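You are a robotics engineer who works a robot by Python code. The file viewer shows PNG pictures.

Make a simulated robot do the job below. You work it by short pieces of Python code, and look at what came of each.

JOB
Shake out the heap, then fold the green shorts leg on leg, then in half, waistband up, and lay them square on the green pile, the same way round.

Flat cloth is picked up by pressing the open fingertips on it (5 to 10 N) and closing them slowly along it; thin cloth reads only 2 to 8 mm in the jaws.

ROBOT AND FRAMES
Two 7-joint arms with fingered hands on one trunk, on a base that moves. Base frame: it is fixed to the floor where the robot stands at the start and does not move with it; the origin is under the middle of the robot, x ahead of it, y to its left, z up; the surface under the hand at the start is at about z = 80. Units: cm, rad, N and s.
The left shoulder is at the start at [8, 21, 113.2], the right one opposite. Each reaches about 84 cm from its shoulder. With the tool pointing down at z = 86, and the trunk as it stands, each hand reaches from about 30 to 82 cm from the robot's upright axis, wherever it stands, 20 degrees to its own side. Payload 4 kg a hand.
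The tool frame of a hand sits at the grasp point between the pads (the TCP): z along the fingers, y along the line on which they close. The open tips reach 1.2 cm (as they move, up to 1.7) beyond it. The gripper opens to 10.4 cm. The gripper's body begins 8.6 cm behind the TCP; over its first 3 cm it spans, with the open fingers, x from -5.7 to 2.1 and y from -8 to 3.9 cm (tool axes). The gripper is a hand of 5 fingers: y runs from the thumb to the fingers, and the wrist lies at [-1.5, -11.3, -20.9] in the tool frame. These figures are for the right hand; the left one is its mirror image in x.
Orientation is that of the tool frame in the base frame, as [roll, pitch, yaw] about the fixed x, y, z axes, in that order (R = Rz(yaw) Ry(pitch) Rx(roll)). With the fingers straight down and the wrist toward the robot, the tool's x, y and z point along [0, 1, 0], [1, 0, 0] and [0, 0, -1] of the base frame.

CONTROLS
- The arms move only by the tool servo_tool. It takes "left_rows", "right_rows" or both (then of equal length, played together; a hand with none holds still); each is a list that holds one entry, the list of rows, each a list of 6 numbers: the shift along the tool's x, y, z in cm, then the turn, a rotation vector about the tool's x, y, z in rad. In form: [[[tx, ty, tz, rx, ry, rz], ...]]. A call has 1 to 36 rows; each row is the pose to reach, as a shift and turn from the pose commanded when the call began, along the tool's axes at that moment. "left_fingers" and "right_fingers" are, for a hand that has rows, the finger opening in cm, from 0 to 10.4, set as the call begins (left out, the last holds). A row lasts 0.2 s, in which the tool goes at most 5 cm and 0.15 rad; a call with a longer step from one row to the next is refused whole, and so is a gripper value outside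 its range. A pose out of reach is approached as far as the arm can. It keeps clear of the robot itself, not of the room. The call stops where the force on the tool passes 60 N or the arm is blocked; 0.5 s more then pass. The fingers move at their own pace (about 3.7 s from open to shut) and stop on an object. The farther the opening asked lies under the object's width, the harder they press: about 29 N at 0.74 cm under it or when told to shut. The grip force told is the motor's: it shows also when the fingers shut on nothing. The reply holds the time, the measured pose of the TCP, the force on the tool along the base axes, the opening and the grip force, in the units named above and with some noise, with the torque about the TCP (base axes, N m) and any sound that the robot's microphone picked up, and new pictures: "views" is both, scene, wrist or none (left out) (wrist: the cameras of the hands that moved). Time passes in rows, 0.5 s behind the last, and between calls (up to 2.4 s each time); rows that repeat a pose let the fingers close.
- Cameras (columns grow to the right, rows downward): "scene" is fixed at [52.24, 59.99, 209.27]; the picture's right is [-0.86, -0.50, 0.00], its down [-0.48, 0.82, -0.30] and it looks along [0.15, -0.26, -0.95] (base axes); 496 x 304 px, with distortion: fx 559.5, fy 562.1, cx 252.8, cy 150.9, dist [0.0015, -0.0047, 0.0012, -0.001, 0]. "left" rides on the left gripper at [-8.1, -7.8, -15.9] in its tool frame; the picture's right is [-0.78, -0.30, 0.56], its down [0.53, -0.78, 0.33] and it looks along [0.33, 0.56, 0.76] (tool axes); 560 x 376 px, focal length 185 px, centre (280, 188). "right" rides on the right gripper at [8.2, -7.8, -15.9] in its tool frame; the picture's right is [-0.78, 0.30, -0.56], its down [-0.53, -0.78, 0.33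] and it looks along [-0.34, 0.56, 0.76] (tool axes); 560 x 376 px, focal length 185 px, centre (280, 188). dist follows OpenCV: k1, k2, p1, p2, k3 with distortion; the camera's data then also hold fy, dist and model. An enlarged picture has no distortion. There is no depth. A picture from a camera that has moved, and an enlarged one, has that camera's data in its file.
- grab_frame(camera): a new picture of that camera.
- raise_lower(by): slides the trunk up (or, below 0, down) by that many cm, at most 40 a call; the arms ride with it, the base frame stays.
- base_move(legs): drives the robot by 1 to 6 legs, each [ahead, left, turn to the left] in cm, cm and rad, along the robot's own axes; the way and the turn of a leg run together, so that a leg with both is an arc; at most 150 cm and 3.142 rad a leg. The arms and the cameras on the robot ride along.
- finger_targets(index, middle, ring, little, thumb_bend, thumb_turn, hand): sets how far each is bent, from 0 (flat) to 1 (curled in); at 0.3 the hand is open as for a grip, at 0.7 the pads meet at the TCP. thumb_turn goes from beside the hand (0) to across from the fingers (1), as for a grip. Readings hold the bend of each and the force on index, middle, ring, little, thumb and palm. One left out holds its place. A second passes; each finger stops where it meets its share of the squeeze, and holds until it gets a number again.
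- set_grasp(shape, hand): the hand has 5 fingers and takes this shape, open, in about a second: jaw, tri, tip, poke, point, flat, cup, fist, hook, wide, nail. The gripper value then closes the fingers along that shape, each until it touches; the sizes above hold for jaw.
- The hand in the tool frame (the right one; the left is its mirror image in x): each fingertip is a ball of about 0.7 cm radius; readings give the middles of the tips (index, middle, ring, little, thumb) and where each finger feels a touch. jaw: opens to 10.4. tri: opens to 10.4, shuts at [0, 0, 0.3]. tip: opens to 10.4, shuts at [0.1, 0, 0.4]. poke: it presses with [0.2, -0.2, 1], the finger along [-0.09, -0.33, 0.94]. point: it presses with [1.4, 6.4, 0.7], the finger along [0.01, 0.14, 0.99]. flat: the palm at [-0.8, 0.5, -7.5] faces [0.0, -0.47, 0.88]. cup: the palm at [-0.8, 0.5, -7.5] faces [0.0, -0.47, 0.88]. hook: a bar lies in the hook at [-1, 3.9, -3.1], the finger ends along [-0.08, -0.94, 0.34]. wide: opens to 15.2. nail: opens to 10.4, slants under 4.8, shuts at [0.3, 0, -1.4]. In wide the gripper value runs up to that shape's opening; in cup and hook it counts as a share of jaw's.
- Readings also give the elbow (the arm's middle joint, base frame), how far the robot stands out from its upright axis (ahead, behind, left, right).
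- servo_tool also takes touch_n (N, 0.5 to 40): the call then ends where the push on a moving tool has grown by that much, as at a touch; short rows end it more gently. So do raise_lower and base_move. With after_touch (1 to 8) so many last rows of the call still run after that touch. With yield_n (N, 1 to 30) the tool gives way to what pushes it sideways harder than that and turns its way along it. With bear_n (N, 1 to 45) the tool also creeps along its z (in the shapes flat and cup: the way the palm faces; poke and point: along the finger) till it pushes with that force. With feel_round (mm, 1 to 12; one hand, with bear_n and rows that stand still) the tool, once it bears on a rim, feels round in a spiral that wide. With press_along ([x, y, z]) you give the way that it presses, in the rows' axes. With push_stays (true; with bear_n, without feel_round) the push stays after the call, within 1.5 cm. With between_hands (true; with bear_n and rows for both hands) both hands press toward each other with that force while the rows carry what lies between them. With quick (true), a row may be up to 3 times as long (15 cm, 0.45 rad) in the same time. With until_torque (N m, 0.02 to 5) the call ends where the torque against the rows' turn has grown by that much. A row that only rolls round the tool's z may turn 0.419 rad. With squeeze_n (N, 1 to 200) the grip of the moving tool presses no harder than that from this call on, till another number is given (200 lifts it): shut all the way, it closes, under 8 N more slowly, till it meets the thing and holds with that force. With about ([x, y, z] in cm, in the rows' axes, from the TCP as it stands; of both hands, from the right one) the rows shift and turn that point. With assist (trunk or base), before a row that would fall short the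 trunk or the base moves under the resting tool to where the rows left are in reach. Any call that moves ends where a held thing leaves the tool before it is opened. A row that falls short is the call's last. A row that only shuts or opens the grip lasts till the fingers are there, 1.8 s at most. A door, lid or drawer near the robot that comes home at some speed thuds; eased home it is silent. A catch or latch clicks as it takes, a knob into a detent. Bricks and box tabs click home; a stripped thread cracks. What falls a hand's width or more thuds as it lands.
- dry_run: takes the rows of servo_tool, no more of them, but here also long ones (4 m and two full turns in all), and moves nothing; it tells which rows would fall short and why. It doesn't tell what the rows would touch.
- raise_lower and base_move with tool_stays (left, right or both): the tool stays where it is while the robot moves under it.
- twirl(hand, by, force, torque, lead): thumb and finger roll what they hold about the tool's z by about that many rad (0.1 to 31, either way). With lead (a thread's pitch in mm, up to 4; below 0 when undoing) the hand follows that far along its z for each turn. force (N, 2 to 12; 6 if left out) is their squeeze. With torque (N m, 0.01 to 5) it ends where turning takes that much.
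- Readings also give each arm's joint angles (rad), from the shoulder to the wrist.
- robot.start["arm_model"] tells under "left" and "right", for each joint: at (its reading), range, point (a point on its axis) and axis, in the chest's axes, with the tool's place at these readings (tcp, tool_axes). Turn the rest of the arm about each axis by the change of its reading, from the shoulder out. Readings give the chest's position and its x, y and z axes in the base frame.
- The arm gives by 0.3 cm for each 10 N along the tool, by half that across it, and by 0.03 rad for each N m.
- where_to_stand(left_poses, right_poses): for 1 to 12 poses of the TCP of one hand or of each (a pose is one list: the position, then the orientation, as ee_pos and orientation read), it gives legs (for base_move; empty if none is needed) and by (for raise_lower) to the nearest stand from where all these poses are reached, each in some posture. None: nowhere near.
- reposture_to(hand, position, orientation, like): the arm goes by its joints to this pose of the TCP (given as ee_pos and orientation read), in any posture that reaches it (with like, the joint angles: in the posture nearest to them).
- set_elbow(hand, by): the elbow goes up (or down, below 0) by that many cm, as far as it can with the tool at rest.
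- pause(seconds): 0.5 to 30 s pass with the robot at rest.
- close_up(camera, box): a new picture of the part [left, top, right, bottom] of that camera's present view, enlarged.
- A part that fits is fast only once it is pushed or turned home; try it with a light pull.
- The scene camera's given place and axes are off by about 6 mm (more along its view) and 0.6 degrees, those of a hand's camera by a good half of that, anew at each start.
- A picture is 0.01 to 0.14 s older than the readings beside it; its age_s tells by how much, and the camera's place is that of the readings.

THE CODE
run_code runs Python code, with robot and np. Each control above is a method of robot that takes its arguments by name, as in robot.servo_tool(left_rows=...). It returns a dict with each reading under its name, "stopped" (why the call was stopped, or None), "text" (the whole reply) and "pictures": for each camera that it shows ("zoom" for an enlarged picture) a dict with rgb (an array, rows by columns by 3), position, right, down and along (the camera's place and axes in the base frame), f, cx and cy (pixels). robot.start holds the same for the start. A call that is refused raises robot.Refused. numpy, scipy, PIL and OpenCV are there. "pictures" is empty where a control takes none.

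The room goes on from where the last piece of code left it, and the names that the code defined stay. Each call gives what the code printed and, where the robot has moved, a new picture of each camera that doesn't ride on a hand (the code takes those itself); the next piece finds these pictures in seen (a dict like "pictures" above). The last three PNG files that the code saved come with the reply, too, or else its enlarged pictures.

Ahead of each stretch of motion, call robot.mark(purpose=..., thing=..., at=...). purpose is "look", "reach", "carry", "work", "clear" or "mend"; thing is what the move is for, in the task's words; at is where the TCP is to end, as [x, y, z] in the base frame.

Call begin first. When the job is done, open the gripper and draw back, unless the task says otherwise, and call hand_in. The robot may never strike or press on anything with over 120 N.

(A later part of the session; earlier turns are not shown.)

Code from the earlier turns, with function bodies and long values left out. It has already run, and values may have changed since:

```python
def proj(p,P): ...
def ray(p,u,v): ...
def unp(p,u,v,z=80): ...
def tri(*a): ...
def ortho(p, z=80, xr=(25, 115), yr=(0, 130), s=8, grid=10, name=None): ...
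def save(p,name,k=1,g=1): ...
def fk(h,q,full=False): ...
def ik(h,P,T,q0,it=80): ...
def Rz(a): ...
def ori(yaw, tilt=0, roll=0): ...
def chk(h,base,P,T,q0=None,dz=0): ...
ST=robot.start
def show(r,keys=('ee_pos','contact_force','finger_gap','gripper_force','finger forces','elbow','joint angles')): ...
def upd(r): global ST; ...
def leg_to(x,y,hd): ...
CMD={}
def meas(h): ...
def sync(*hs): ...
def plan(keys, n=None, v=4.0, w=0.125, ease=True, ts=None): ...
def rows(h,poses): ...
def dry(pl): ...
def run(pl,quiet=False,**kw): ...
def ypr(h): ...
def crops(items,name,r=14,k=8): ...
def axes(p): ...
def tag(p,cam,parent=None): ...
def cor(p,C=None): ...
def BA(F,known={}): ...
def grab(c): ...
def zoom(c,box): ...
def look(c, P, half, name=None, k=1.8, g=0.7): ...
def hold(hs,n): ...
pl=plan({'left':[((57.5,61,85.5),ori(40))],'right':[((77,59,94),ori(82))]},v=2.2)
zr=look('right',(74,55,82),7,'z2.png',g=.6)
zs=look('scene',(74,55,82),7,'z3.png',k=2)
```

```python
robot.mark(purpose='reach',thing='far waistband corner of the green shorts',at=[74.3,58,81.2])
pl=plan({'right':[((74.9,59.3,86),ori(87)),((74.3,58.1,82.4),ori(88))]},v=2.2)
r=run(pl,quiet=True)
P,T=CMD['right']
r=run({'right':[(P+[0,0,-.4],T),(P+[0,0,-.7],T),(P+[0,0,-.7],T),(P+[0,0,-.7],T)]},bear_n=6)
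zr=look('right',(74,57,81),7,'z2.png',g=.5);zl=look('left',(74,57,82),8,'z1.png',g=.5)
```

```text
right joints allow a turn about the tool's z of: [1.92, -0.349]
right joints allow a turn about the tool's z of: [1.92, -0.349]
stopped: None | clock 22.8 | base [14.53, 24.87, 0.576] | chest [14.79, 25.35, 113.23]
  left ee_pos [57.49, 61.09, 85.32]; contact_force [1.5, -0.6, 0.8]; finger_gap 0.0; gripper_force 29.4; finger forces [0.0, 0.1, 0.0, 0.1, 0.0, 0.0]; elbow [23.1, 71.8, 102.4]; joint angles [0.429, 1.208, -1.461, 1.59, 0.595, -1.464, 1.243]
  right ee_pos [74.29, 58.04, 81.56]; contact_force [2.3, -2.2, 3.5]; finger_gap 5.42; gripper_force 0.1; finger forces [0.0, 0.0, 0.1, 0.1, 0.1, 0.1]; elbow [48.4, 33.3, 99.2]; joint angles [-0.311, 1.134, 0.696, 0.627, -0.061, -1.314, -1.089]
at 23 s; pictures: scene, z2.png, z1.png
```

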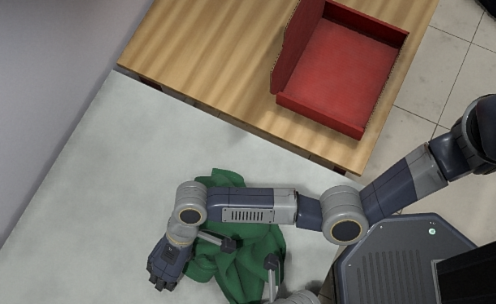

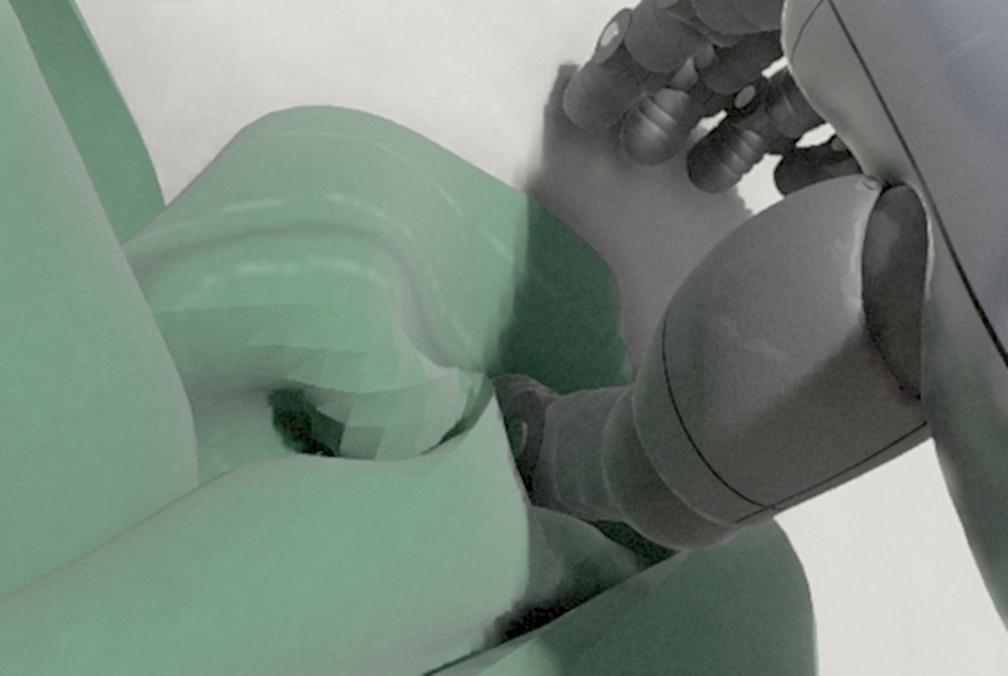

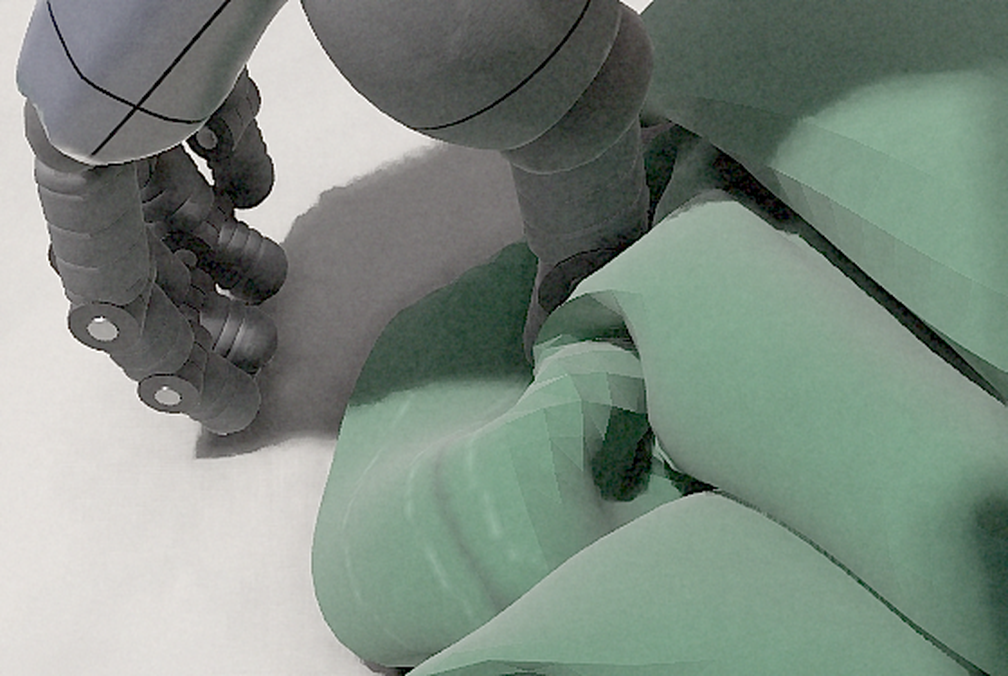

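```python
P,T=CMD['right']
r=run({'right':[(P+[0,0,-.3],T)]*3},bear_n=7,quiet=True);print(ST['right_ee_pos'],ST['right_contact_force'])
r=run(hold(['right'],8),bear_n=6,right_fingers=0)
print(ST['right_fingertips'],ST['right_bend'])
zr=look('right',(74,57,81),7,'z2.png',g=.5);zl=look('left',(74,57,82),8,'z1.png',g=.5)
```

```text
right joints allow a turn about the tool's z of: [1.92, -0.349]
[74.3, 58.01, 81.43] [1.3, -1.3, 7.0]
right joints allow a turn about the tool's z of: [1.92, -0.349]
stopped: None | clock 27.9 | base [14.53, 24.87, 0.576] | chest [14.79, 25.34, 113.23]
  left ee_pos [57.5, 61.09, 85.31]; contact_force [1.3, -0.3, 1.1]; finger_gap 0.0; gripper_force 29.2; finger forces [0.0, 0.0, 0.0, 0.0, 0.0, 0.0]; elbow [23.1, 71.8, 102.4]; joint angles [0.429, 1.208, -1.461, 1.59, 0.595, -1.463, 1.243]
  right ee_pos [74.3, 58.02, 81.49]; contact_force [-0.3, -1.5, 5.2]; finger_gap 0.0; gripper_force 29.1; finger forces [0.0, 0.0, 0.0, 0.0, 0.0, 0.0]; elbow [48.4, 33.2, 99.1]; joint angles [-0.311, 1.131, 0.695, 0.628, -0.058, -1.312, -1.091]
[[0.62, 0.25, 0.42], [-1.19, -0.06, 0.34], [-2.68, 0.0, 0.12], [-4.27, 0.19, -1.18], [-0.05, -1.28, 0.17]] [0.7, 0.72, 0.72, 0.72, 0.65, 1.0]
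at 28 s; pictures: scene, z2.png, z1.png
```

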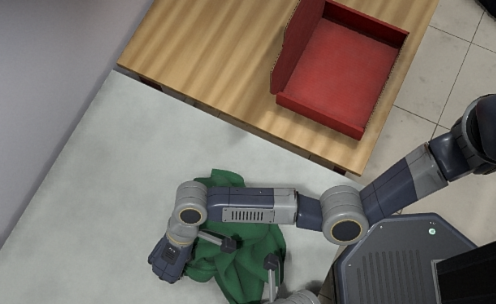

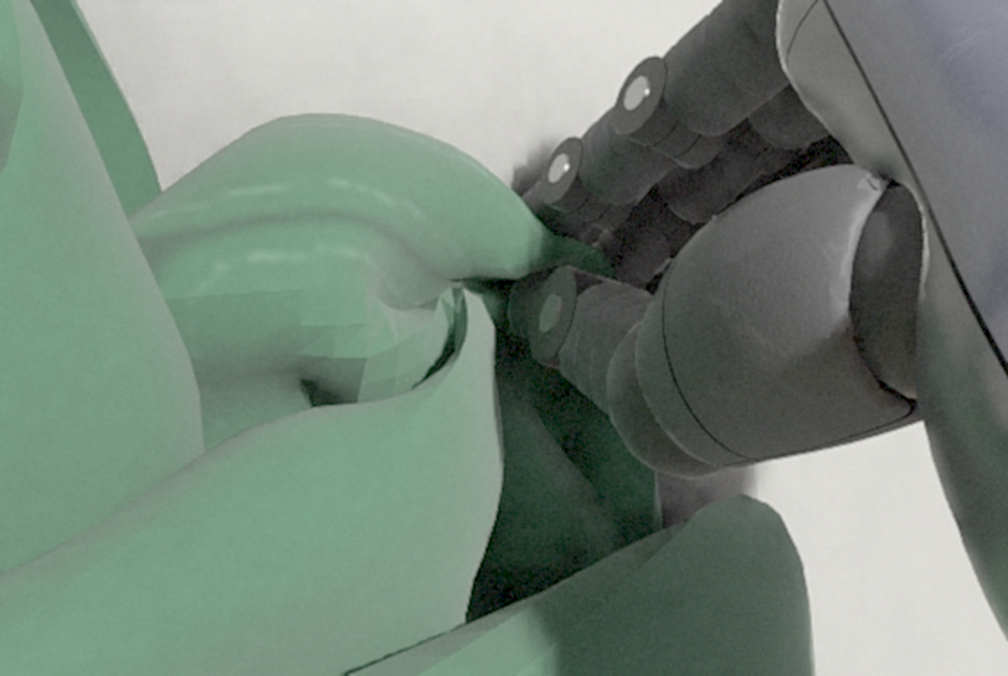

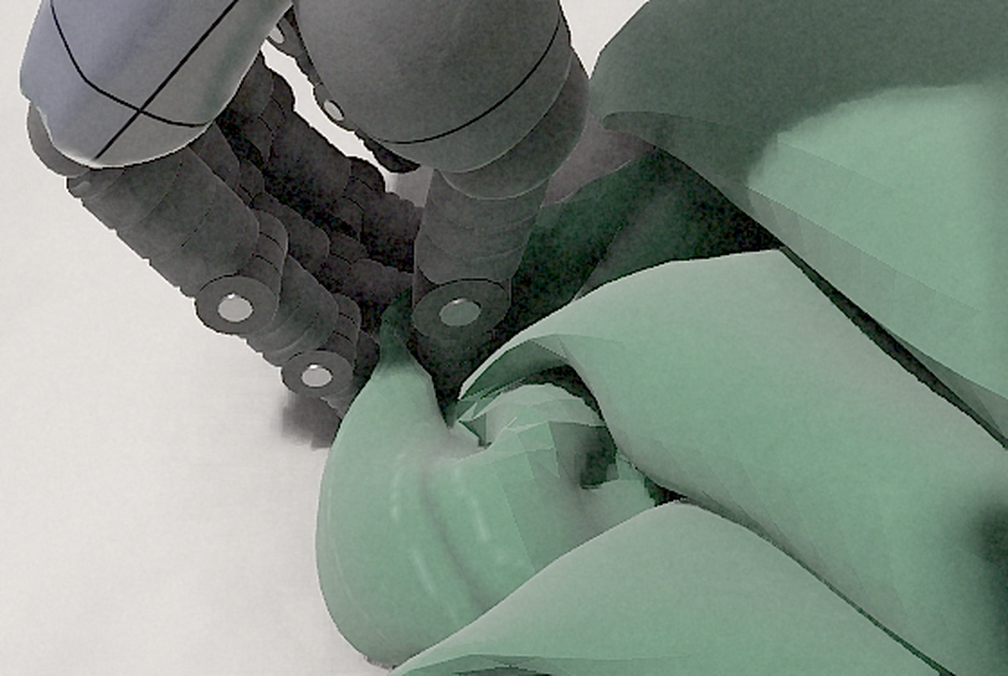

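```python
robot.mark(purpose='work',thing='shake out the heap of green shorts',at=[82,46,108])
pl=plan({'left':[((57,61,90),ori(41)),((55,56,108),ori(42,8))],'right':[((75,58.5,88),ori(85)),((82,46,108),ori(68,8))]},v=2.6)
dry(pl)
r=run(pl)
save(grab('left'),'l.png',2,.7);save(grab('right'),'r.png',2,.7)
```

```text
12 rows: every row is in reach
left fingertips at the last pose, as now bent (base frame): [[55.5, 55.6, 107.5], [54.2, 56.9, 107.3], [53.2, 58.1, 107.6], [52.1, 59.3, 109.0], [54.2, 55.4, 107.5]]
right fingertips at the last pose, as now bent (base frame): [[81.5, 46.3, 107.3], [83.1, 45.4, 107.4], [84.5, 44.9, 107.6], [86.0, 44.3, 108.9], [81.5, 44.7, 107.3]]
left joints allow a turn about the tool's z of: [2.793, -0.524]
right joints allow a turn about the tool's z of: [2.269, -0.698]
stopped: None | clock 30.9 | base [14.53, 24.87, 0.576] | chest [14.87, 25.35, 113.19]
  left ee_pos [55.55, 55.75, 107.98]; contact_force [17.5, -5.1, -1.4]; finger_gap 0.0; gripper_force 29.7; finger forces [0.0, 0.0, 0.0, 0.0, 0.0, 0.0]; elbow [26.9, 71.1, 119.1]; joint angles [0.312, 1.789, -1.236, 1.71, 1.023, -1.803, 1.407]
  right ee_pos [81.3, 46.27, 107.67]; contact_force [-16.2, 3.0, -1.0]; finger_gap 0.0; gripper_force 29.5; finger forces [0.1, 0.0, 0.1, 0.1, 0.0, 0.0]; elbow [53.7, 32.8, 108.5]; joint angles [-0.164, 1.464, 0.682, 0.983, -0.152, -1.758, -0.848]
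at 32 s; pictures: scene, l.png, r.png
```

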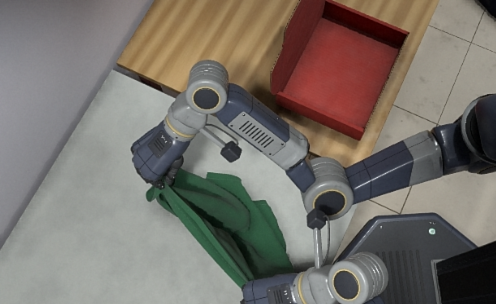

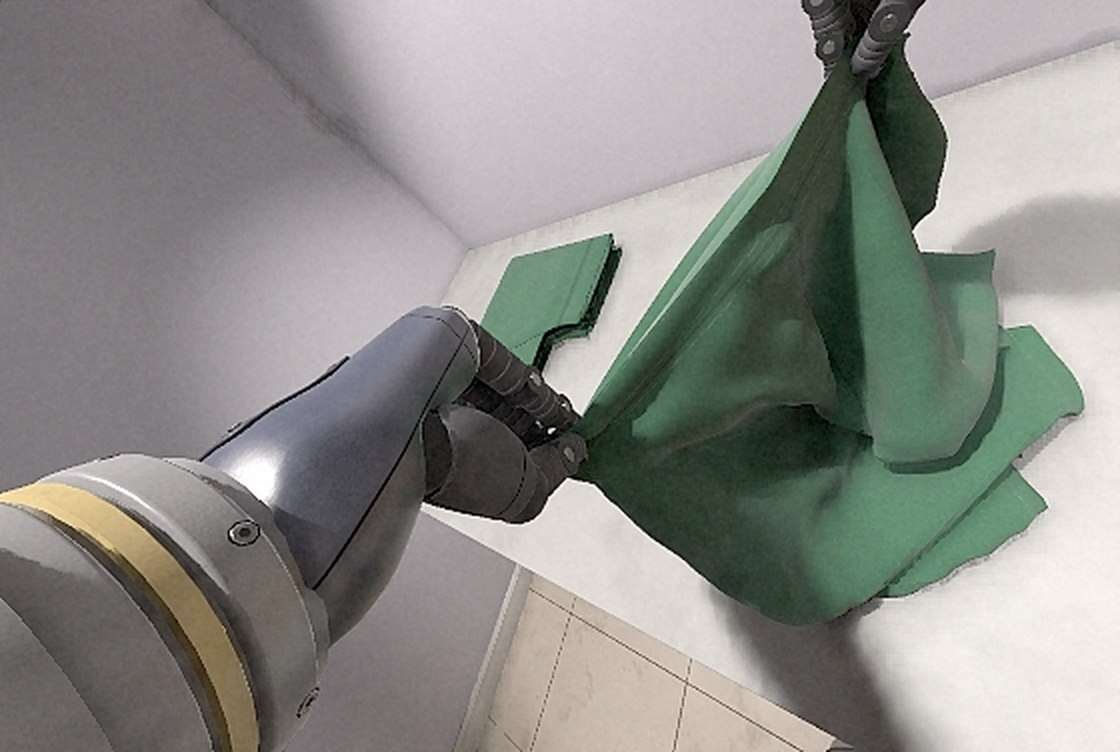

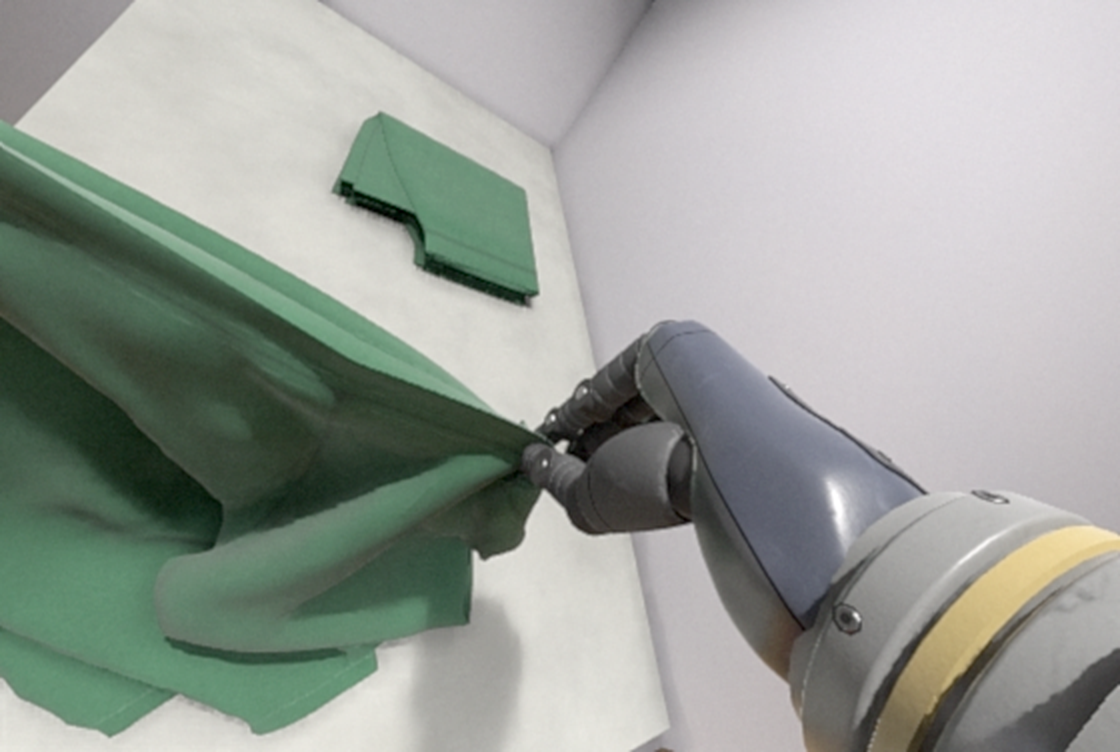

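```python
look('left',(82,46,102),12,'z1.png',g=.55);look('right',(81,46,103),10,'z2.png',g=.55);look('scene',(72,48,104),18,'z3.png',k=2,g=.6)
```

```text
at 32 s; pictures: z1.png, z2.png, z3.png
```

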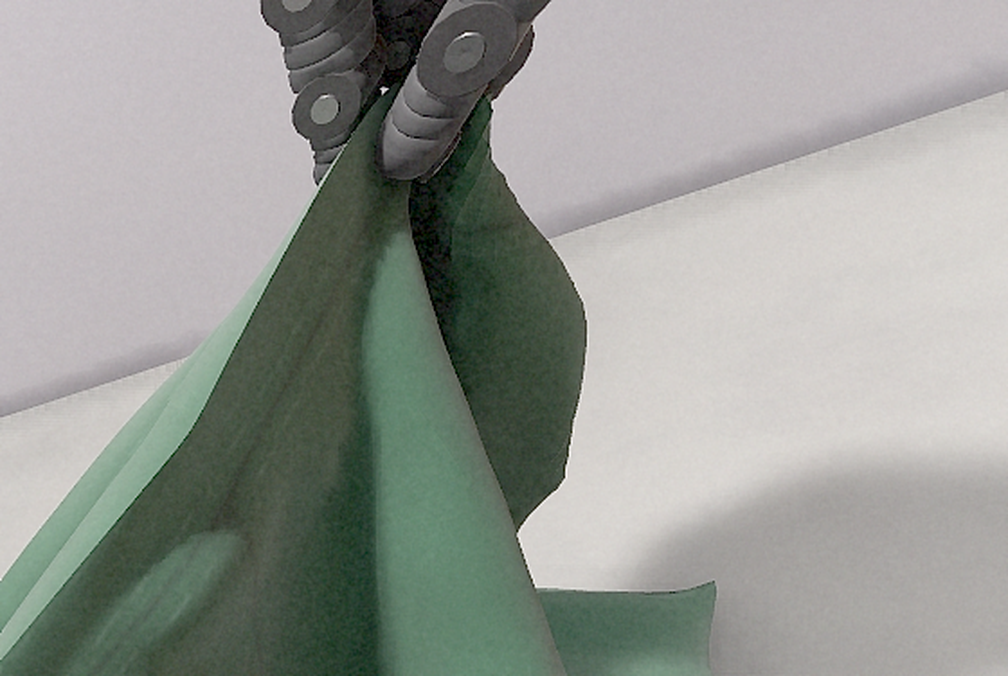

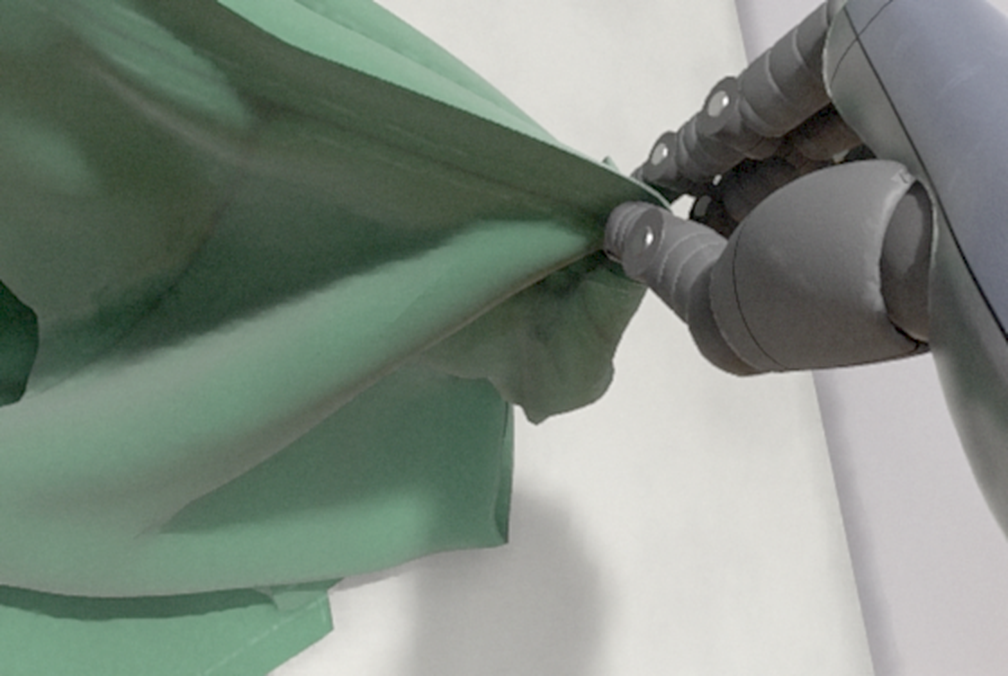

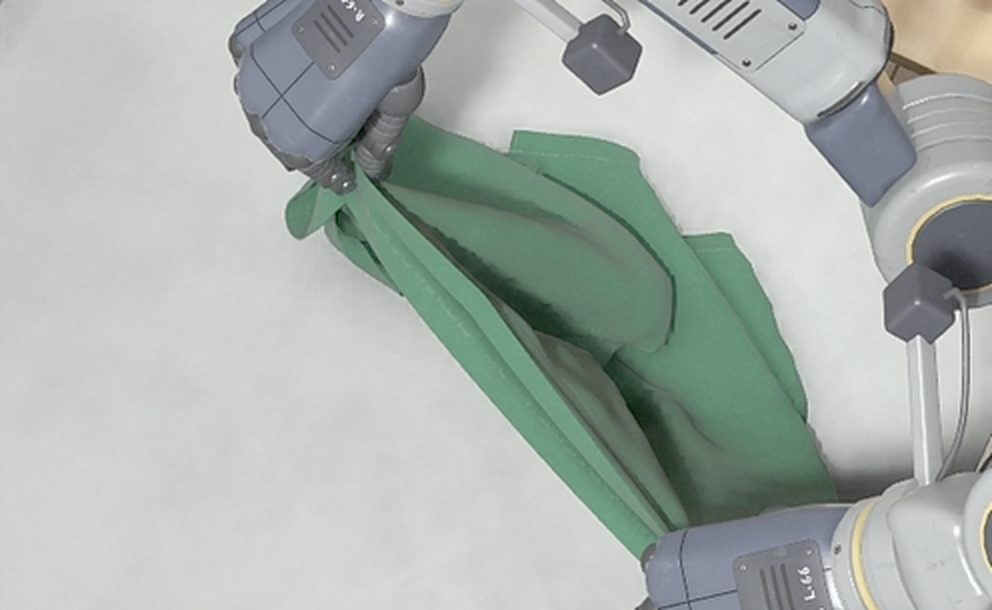

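```python
robot.mark(purpose='work',thing='shake out the heap of green shorts',at=[80,44,143])
pl=plan({'left':[((57,54,112),ori(45,15))],'right':[((80.2,43.5,112),ori(68,15))]},v=1.5)
r=run(pl)
r=upd(robot.raise_lower(by=30));show(r);sync()
save(grab('left'),'l.png',2,.7);save(grab('right'),'r.png',2,.7)
```

```text
left joints allow a turn about the tool's z of: [2.793, -0.349]
right joints allow a turn about the tool's z of: [2.443, -1.047]
stopped: None | clock 34.2 | base [14.53, 24.87, 0.576] | chest [14.87, 25.3, 113.17]
  left ee_pos [57.01, 54.09, 111.72]; contact_force [2.6, 1.0, -0.6]; finger_gap 0.0; gripper_force 29.1; finger forces [0.1, 0.0, 0.1, 0.1, 0.0, 0.0]; elbow [28.4, 68.4, 123.4]; joint angles [0.208, 1.934, -1.307, 1.642, 1.023, -1.836, 1.492]
  right ee_pos [80.82, 43.07, 111.99]; contact_force [0.4, -0.8, -2.0]; finger_gap 0.0; gripper_force 29.2; finger forces [0.0, 0.0, 0.0, 0.0, 0.1, 0.0]; elbow [54.0, 32.6, 109.1]; joint angles [-0.152, 1.485, 0.71, 1.145, -0.105, -1.84, -0.885]
stopped: None | clock 38.7 | base [14.53, 24.87, 0.576] | chest [15.0, 25.39, 143.06]
  left ee_pos [57.06, 54.12, 141.65]; contact_force [1.8, -0.1, -0.6]; finger_gap 0.0; gripper_force 29.2; finger forces [0.1, 0.1, 0.0, 0.0, 0.0, 0.1]; elbow [28.4, 68.4, 153.4]; joint angles [0.209, 1.941, -1.309, 1.644, 1.03, -1.834, 1.496]
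  right ee_pos [80.83, 43.12, 141.88]; contact_force [0.4, 0.6, 0.4]; finger_gap 0.0; gripper_force 29.6; finger forces [0.1, 0.1, 0.0, 0.0, 0.0, 0.0]; elbow [53.8, 32.8, 138.9]; joint angles [-0.161, 1.484, 0.717, 1.159, -0.11, -1.841, -0.894]
at 41 s; pictures: scene, l.png, r.png
```

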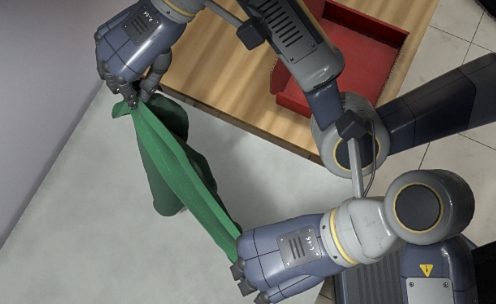

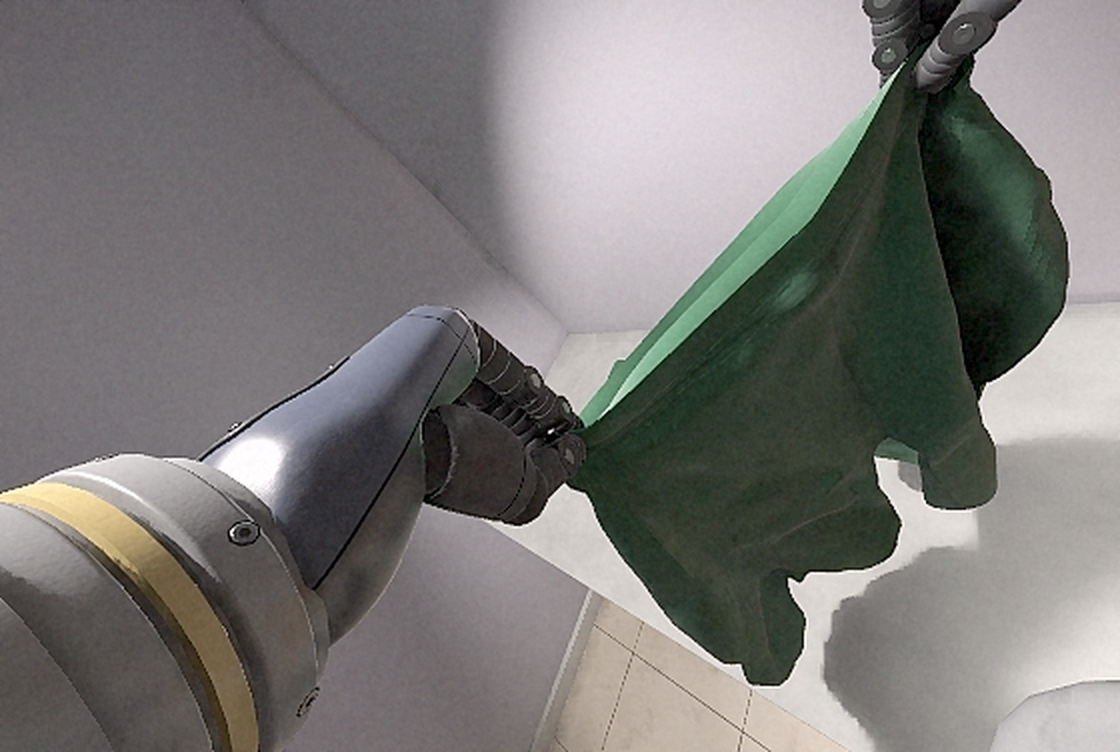

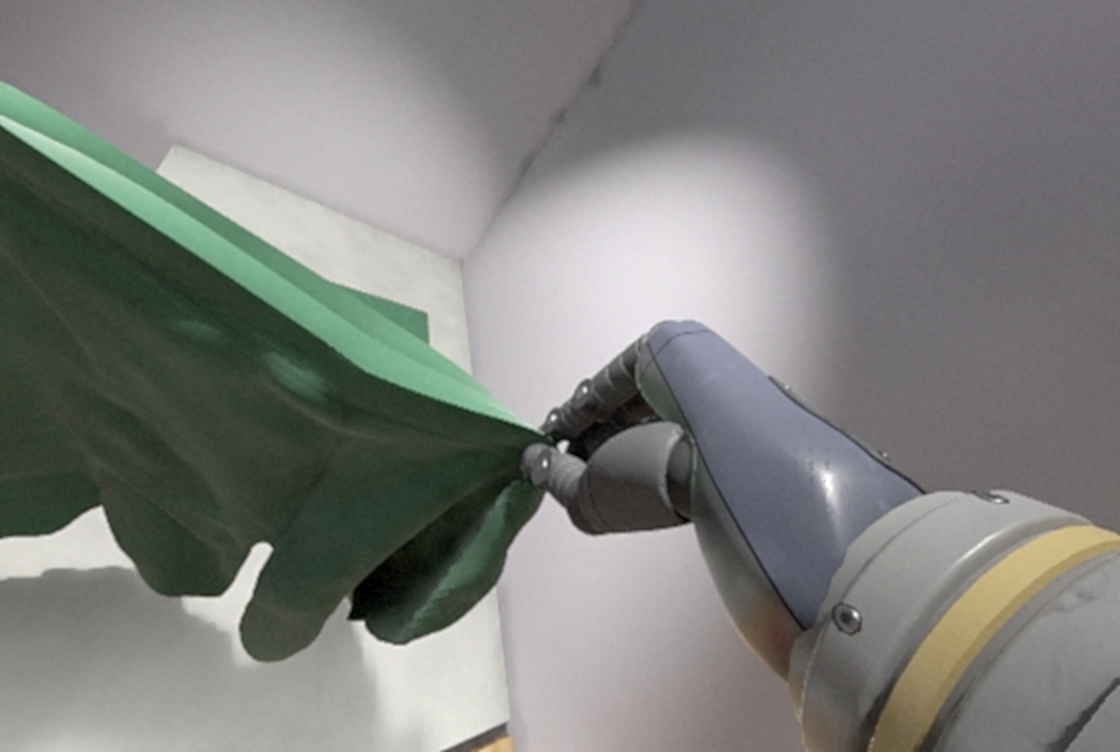

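```python
zs=zoom('scene',[95,70,215,160]);save(zs,'z3.png',2.2,.6)
zl=zoom('left',[400,0,560,270]);save(zl,'z1.png',2.2,.4)
zr=zoom('right',[90,170,300,340]);save(zr,'z2.png',2,.4)
```

```text
at 46 s; pictures: z3.png, z1.png, z2.png
```

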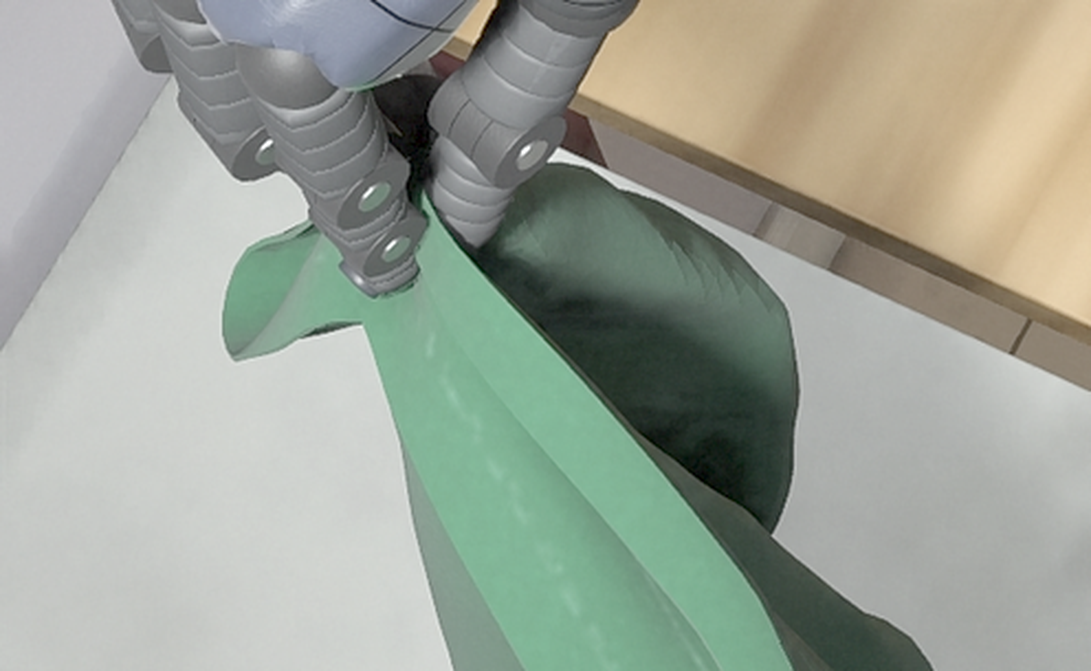

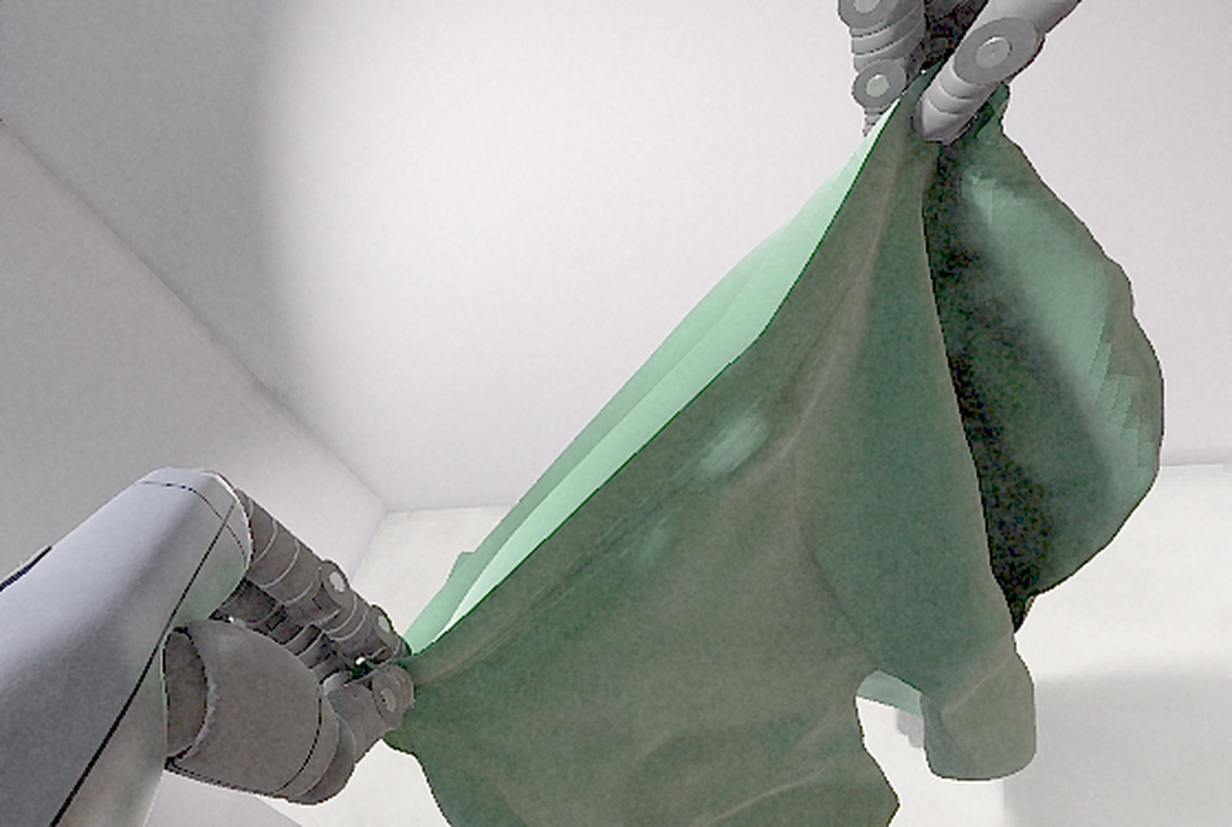

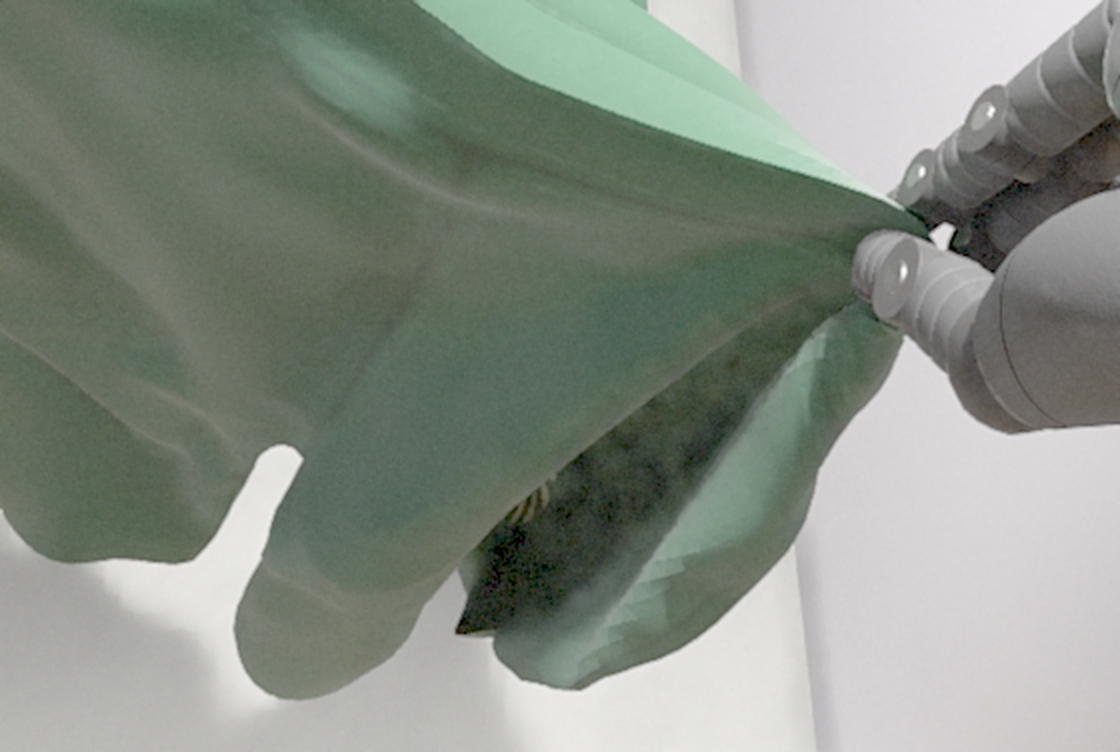

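```python
robot.mark(purpose='mend',thing='far waistband corner of the green shorts',at=[75,56,83])
pl=plan({'left':[((58.5,48,136),ori(40,10)),((59.5,45,122),ori(40,4))],'right':[((82,37,136),ori(66,10)),((83,34,122),ori(68,4))]},v=3.2)
dry(pl)
```

```text
8 rows: every row is in reach
left fingertips at the last pose, as now bent (base frame): [[60.5, 44.9, 121.7], [58.7, 45.6, 121.8], [57.8, 47.0, 122.0], [56.8, 48.3, 123.3], [59.4, 44.3, 122.1]]
right fingertips at the last pose, as now bent (base frame): [[82.6, 34.9, 121.6], [83.4, 32.5, 122.2], [85.4, 32.9, 122.0], [87.0, 32.4, 123.3], [82.0, 33.7, 122.0]]
at 46 s; pictures: scene
```

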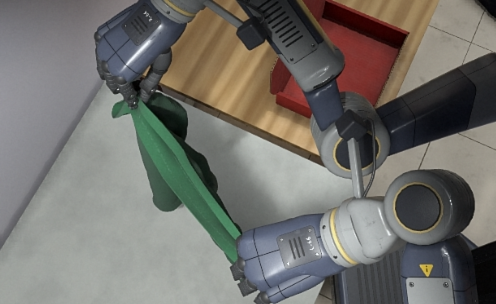

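```python
r=run(pl,quiet=True)
r=upd(robot.raise_lower(by=-26));show(r);sync()
pl=plan({'left':[((60,53,88),ori(46)),((57,61,84.5),ori(52)),((51.5,66,84),ori(52))],'right':[((84,44,88),ori(72)),((81,52,84.5),ori(75)),((75.5,57,83.5),ori(75))]},v=2.8)
dry(pl)
r=run(pl)
save(grab('left'),'l.png',2,.7);save(grab('right'),'r.png',2,.7);look('scene',(74,48,82),26,'z3.png',k=2)
```

```text
left joints allow a turn about the tool's z of: [3.316, -1.92]
right joints allow a turn about the tool's z of: [1.571, -1.047]
stopped: None | clock 53.4 | base [14.53, 24.87, 0.576] | chest [14.88, 25.25, 117.18]
  left ee_pos [59.46, 44.79, 96.19]; contact_force [0.1, 1.3, -0.1]; finger_gap 0.0; gripper_force 28.8; finger forces [0.0, 0.1, 0.1, 0.1, 0.1, 0.0]; elbow [34.4, 64.3, 117.5]; joint angles [-0.033, 1.58, -1.611, 1.571, 0.866, -1.639, 1.717]
  right ee_pos [82.87, 33.86, 96.26]; contact_force [1.7, -0.9, 0.8]; finger_gap 0.0; gripper_force 29.0; finger forces [0.0, 0.0, 0.1, 0.1, 0.0, 0.0]; elbow [53.3, 28.3, 102.7]; joint angles [-0.042, 1.112, 0.801, 1.197, -0.066, -1.778, -1.155]
11 rows: every row is in reach
left fingertips at the last pose, as now bent (base frame): [[52.5, 66.2, 83.4], [50.5, 66.6, 83.6], [49.4, 67.8, 83.8], [48.2, 68.9, 85.1], [51.5, 65.5, 83.9]]
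right fingertips at the last pose, as now bent (base frame): [[75.0, 57.9, 82.7], [76.2, 55.7, 83.5], [78.1, 56.3, 83.2], [79.7, 56.1, 84.5], [74.5, 56.6, 83.2]]
left joints allow a turn about the tool's z of: [0.873, -2.094]
right joints allow a turn about the tool's z of: [1.745, -0.524]
stopped: None | clock 56.8 | base [14.53, 24.87, 0.576] | chest [14.82, 25.39, 117.21]
  left ee_pos [51.43, 66.13, 83.97]; contact_force [1.4, -0.2, -0.8]; finger_gap 0.0; gripper_force 29.0; finger forces [0.0, 0.0, 0.0, 0.0, 0.0, 0.0]; elbow [19.6, 75.2, 112.7]; joint angles [0.595, 1.398, -1.868, 1.684, 0.686, -1.297, 1.662]
  right ee_pos [75.46, 56.99, 83.37]; contact_force [0.1, -0.8, 0.8]; finger_gap 0.0; gripper_force 29.0; finger forces [0.0, 0.0, 0.0, 0.1, 0.0, 0.1]; elbow [46.7, 33.0, 101.1]; joint angles [-0.356, 1.052, 0.73, 0.728, -0.122, -1.215, -0.916]
at 57 s; pictures: scene, l.png, r.png, z3.png
```

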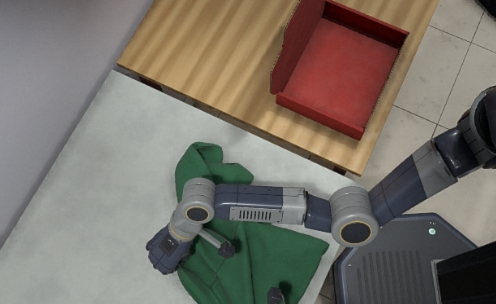

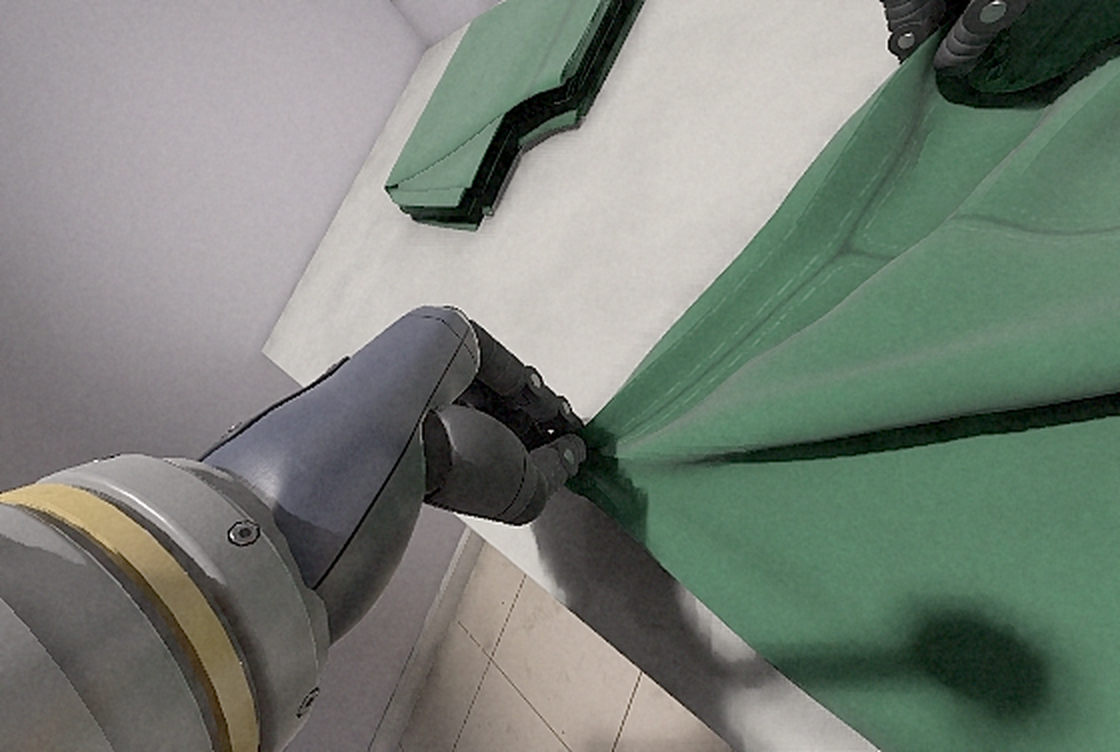

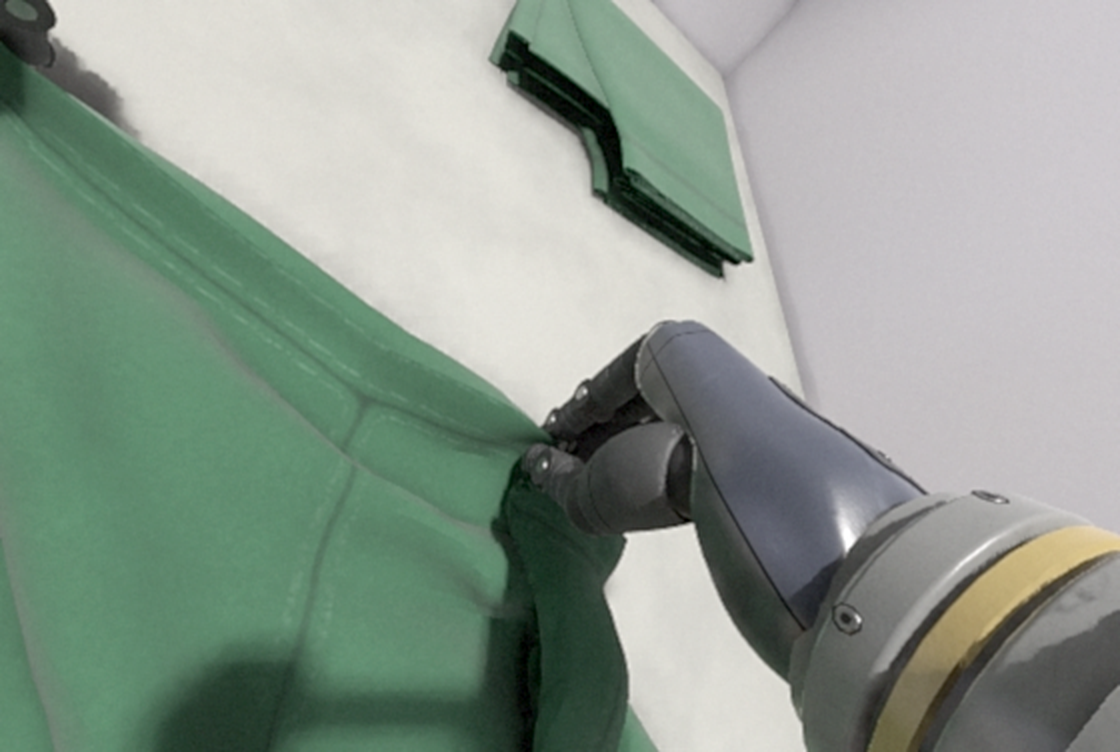

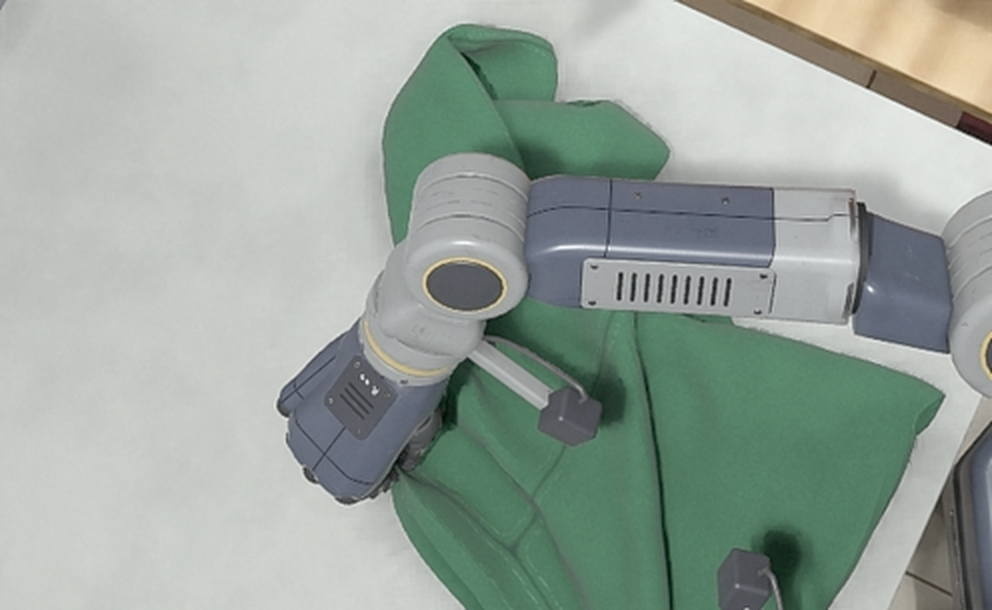

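```python
robot.mark(purpose='mend',thing='far waistband corner of the green shorts',at=[85,53,94])
P,T=CMD['right']
pl={'right':[(P,T)]*6};CMD['right']=(P,T)
pl['right']+=plan({'right':[(P+[1,0,5],T),((85,53,94),ori(72))]},v=2.4)['right']
r=run(pl,right_fingers=6)
print(ST['right_fingertips'])
zr=look('right',(79,54,81),11,'z2.png',g=.55);zs=look('scene',(77,52,81),14,'z3.png',k=2);zl=look('left',(78,55,81),13,'z1.png',g=.55)
```

```text
right joints allow a turn about the tool's z of: [1.571, -0.175]
stopped: None | clock 61.1 | base [14.53, 24.87, 0.576] | chest [14.86, 25.37, 117.21]
  left ee_pos [51.45, 66.11, 83.97]; contact_force [1.1, -0.2, -1.1]; finger_gap 0.0; gripper_force 29.5; finger forces [0.1, 0.0, 0.0, 0.1, 0.1, 0.1]; elbow [19.6, 75.2, 112.7]; joint angles [0.595, 1.4, -1.868, 1.684, 0.684, -1.297, 1.663]
  right ee_pos [84.98, 53.01, 93.77]; contact_force [1.3, -1.1, 0.6]; finger_gap 6.08; gripper_force 0.0; finger forces [0.0, 0.0, 0.0, 0.0, 0.1, 0.1]; elbow [55.1, 30.5, 110.1]; joint angles [-0.075, 1.384, 0.658, 0.374, -0.168, -1.253, -0.887]
[[0.56, 3.74, 0.37], [-1.13, 3.73, 0.45], [-2.67, 3.85, 0.05], [-4.16, 4.04, -1.23], [-0.03, -3.93, 0.33]]
at 61 s; pictures: scene, z2.png, z3.png, z1.png
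```

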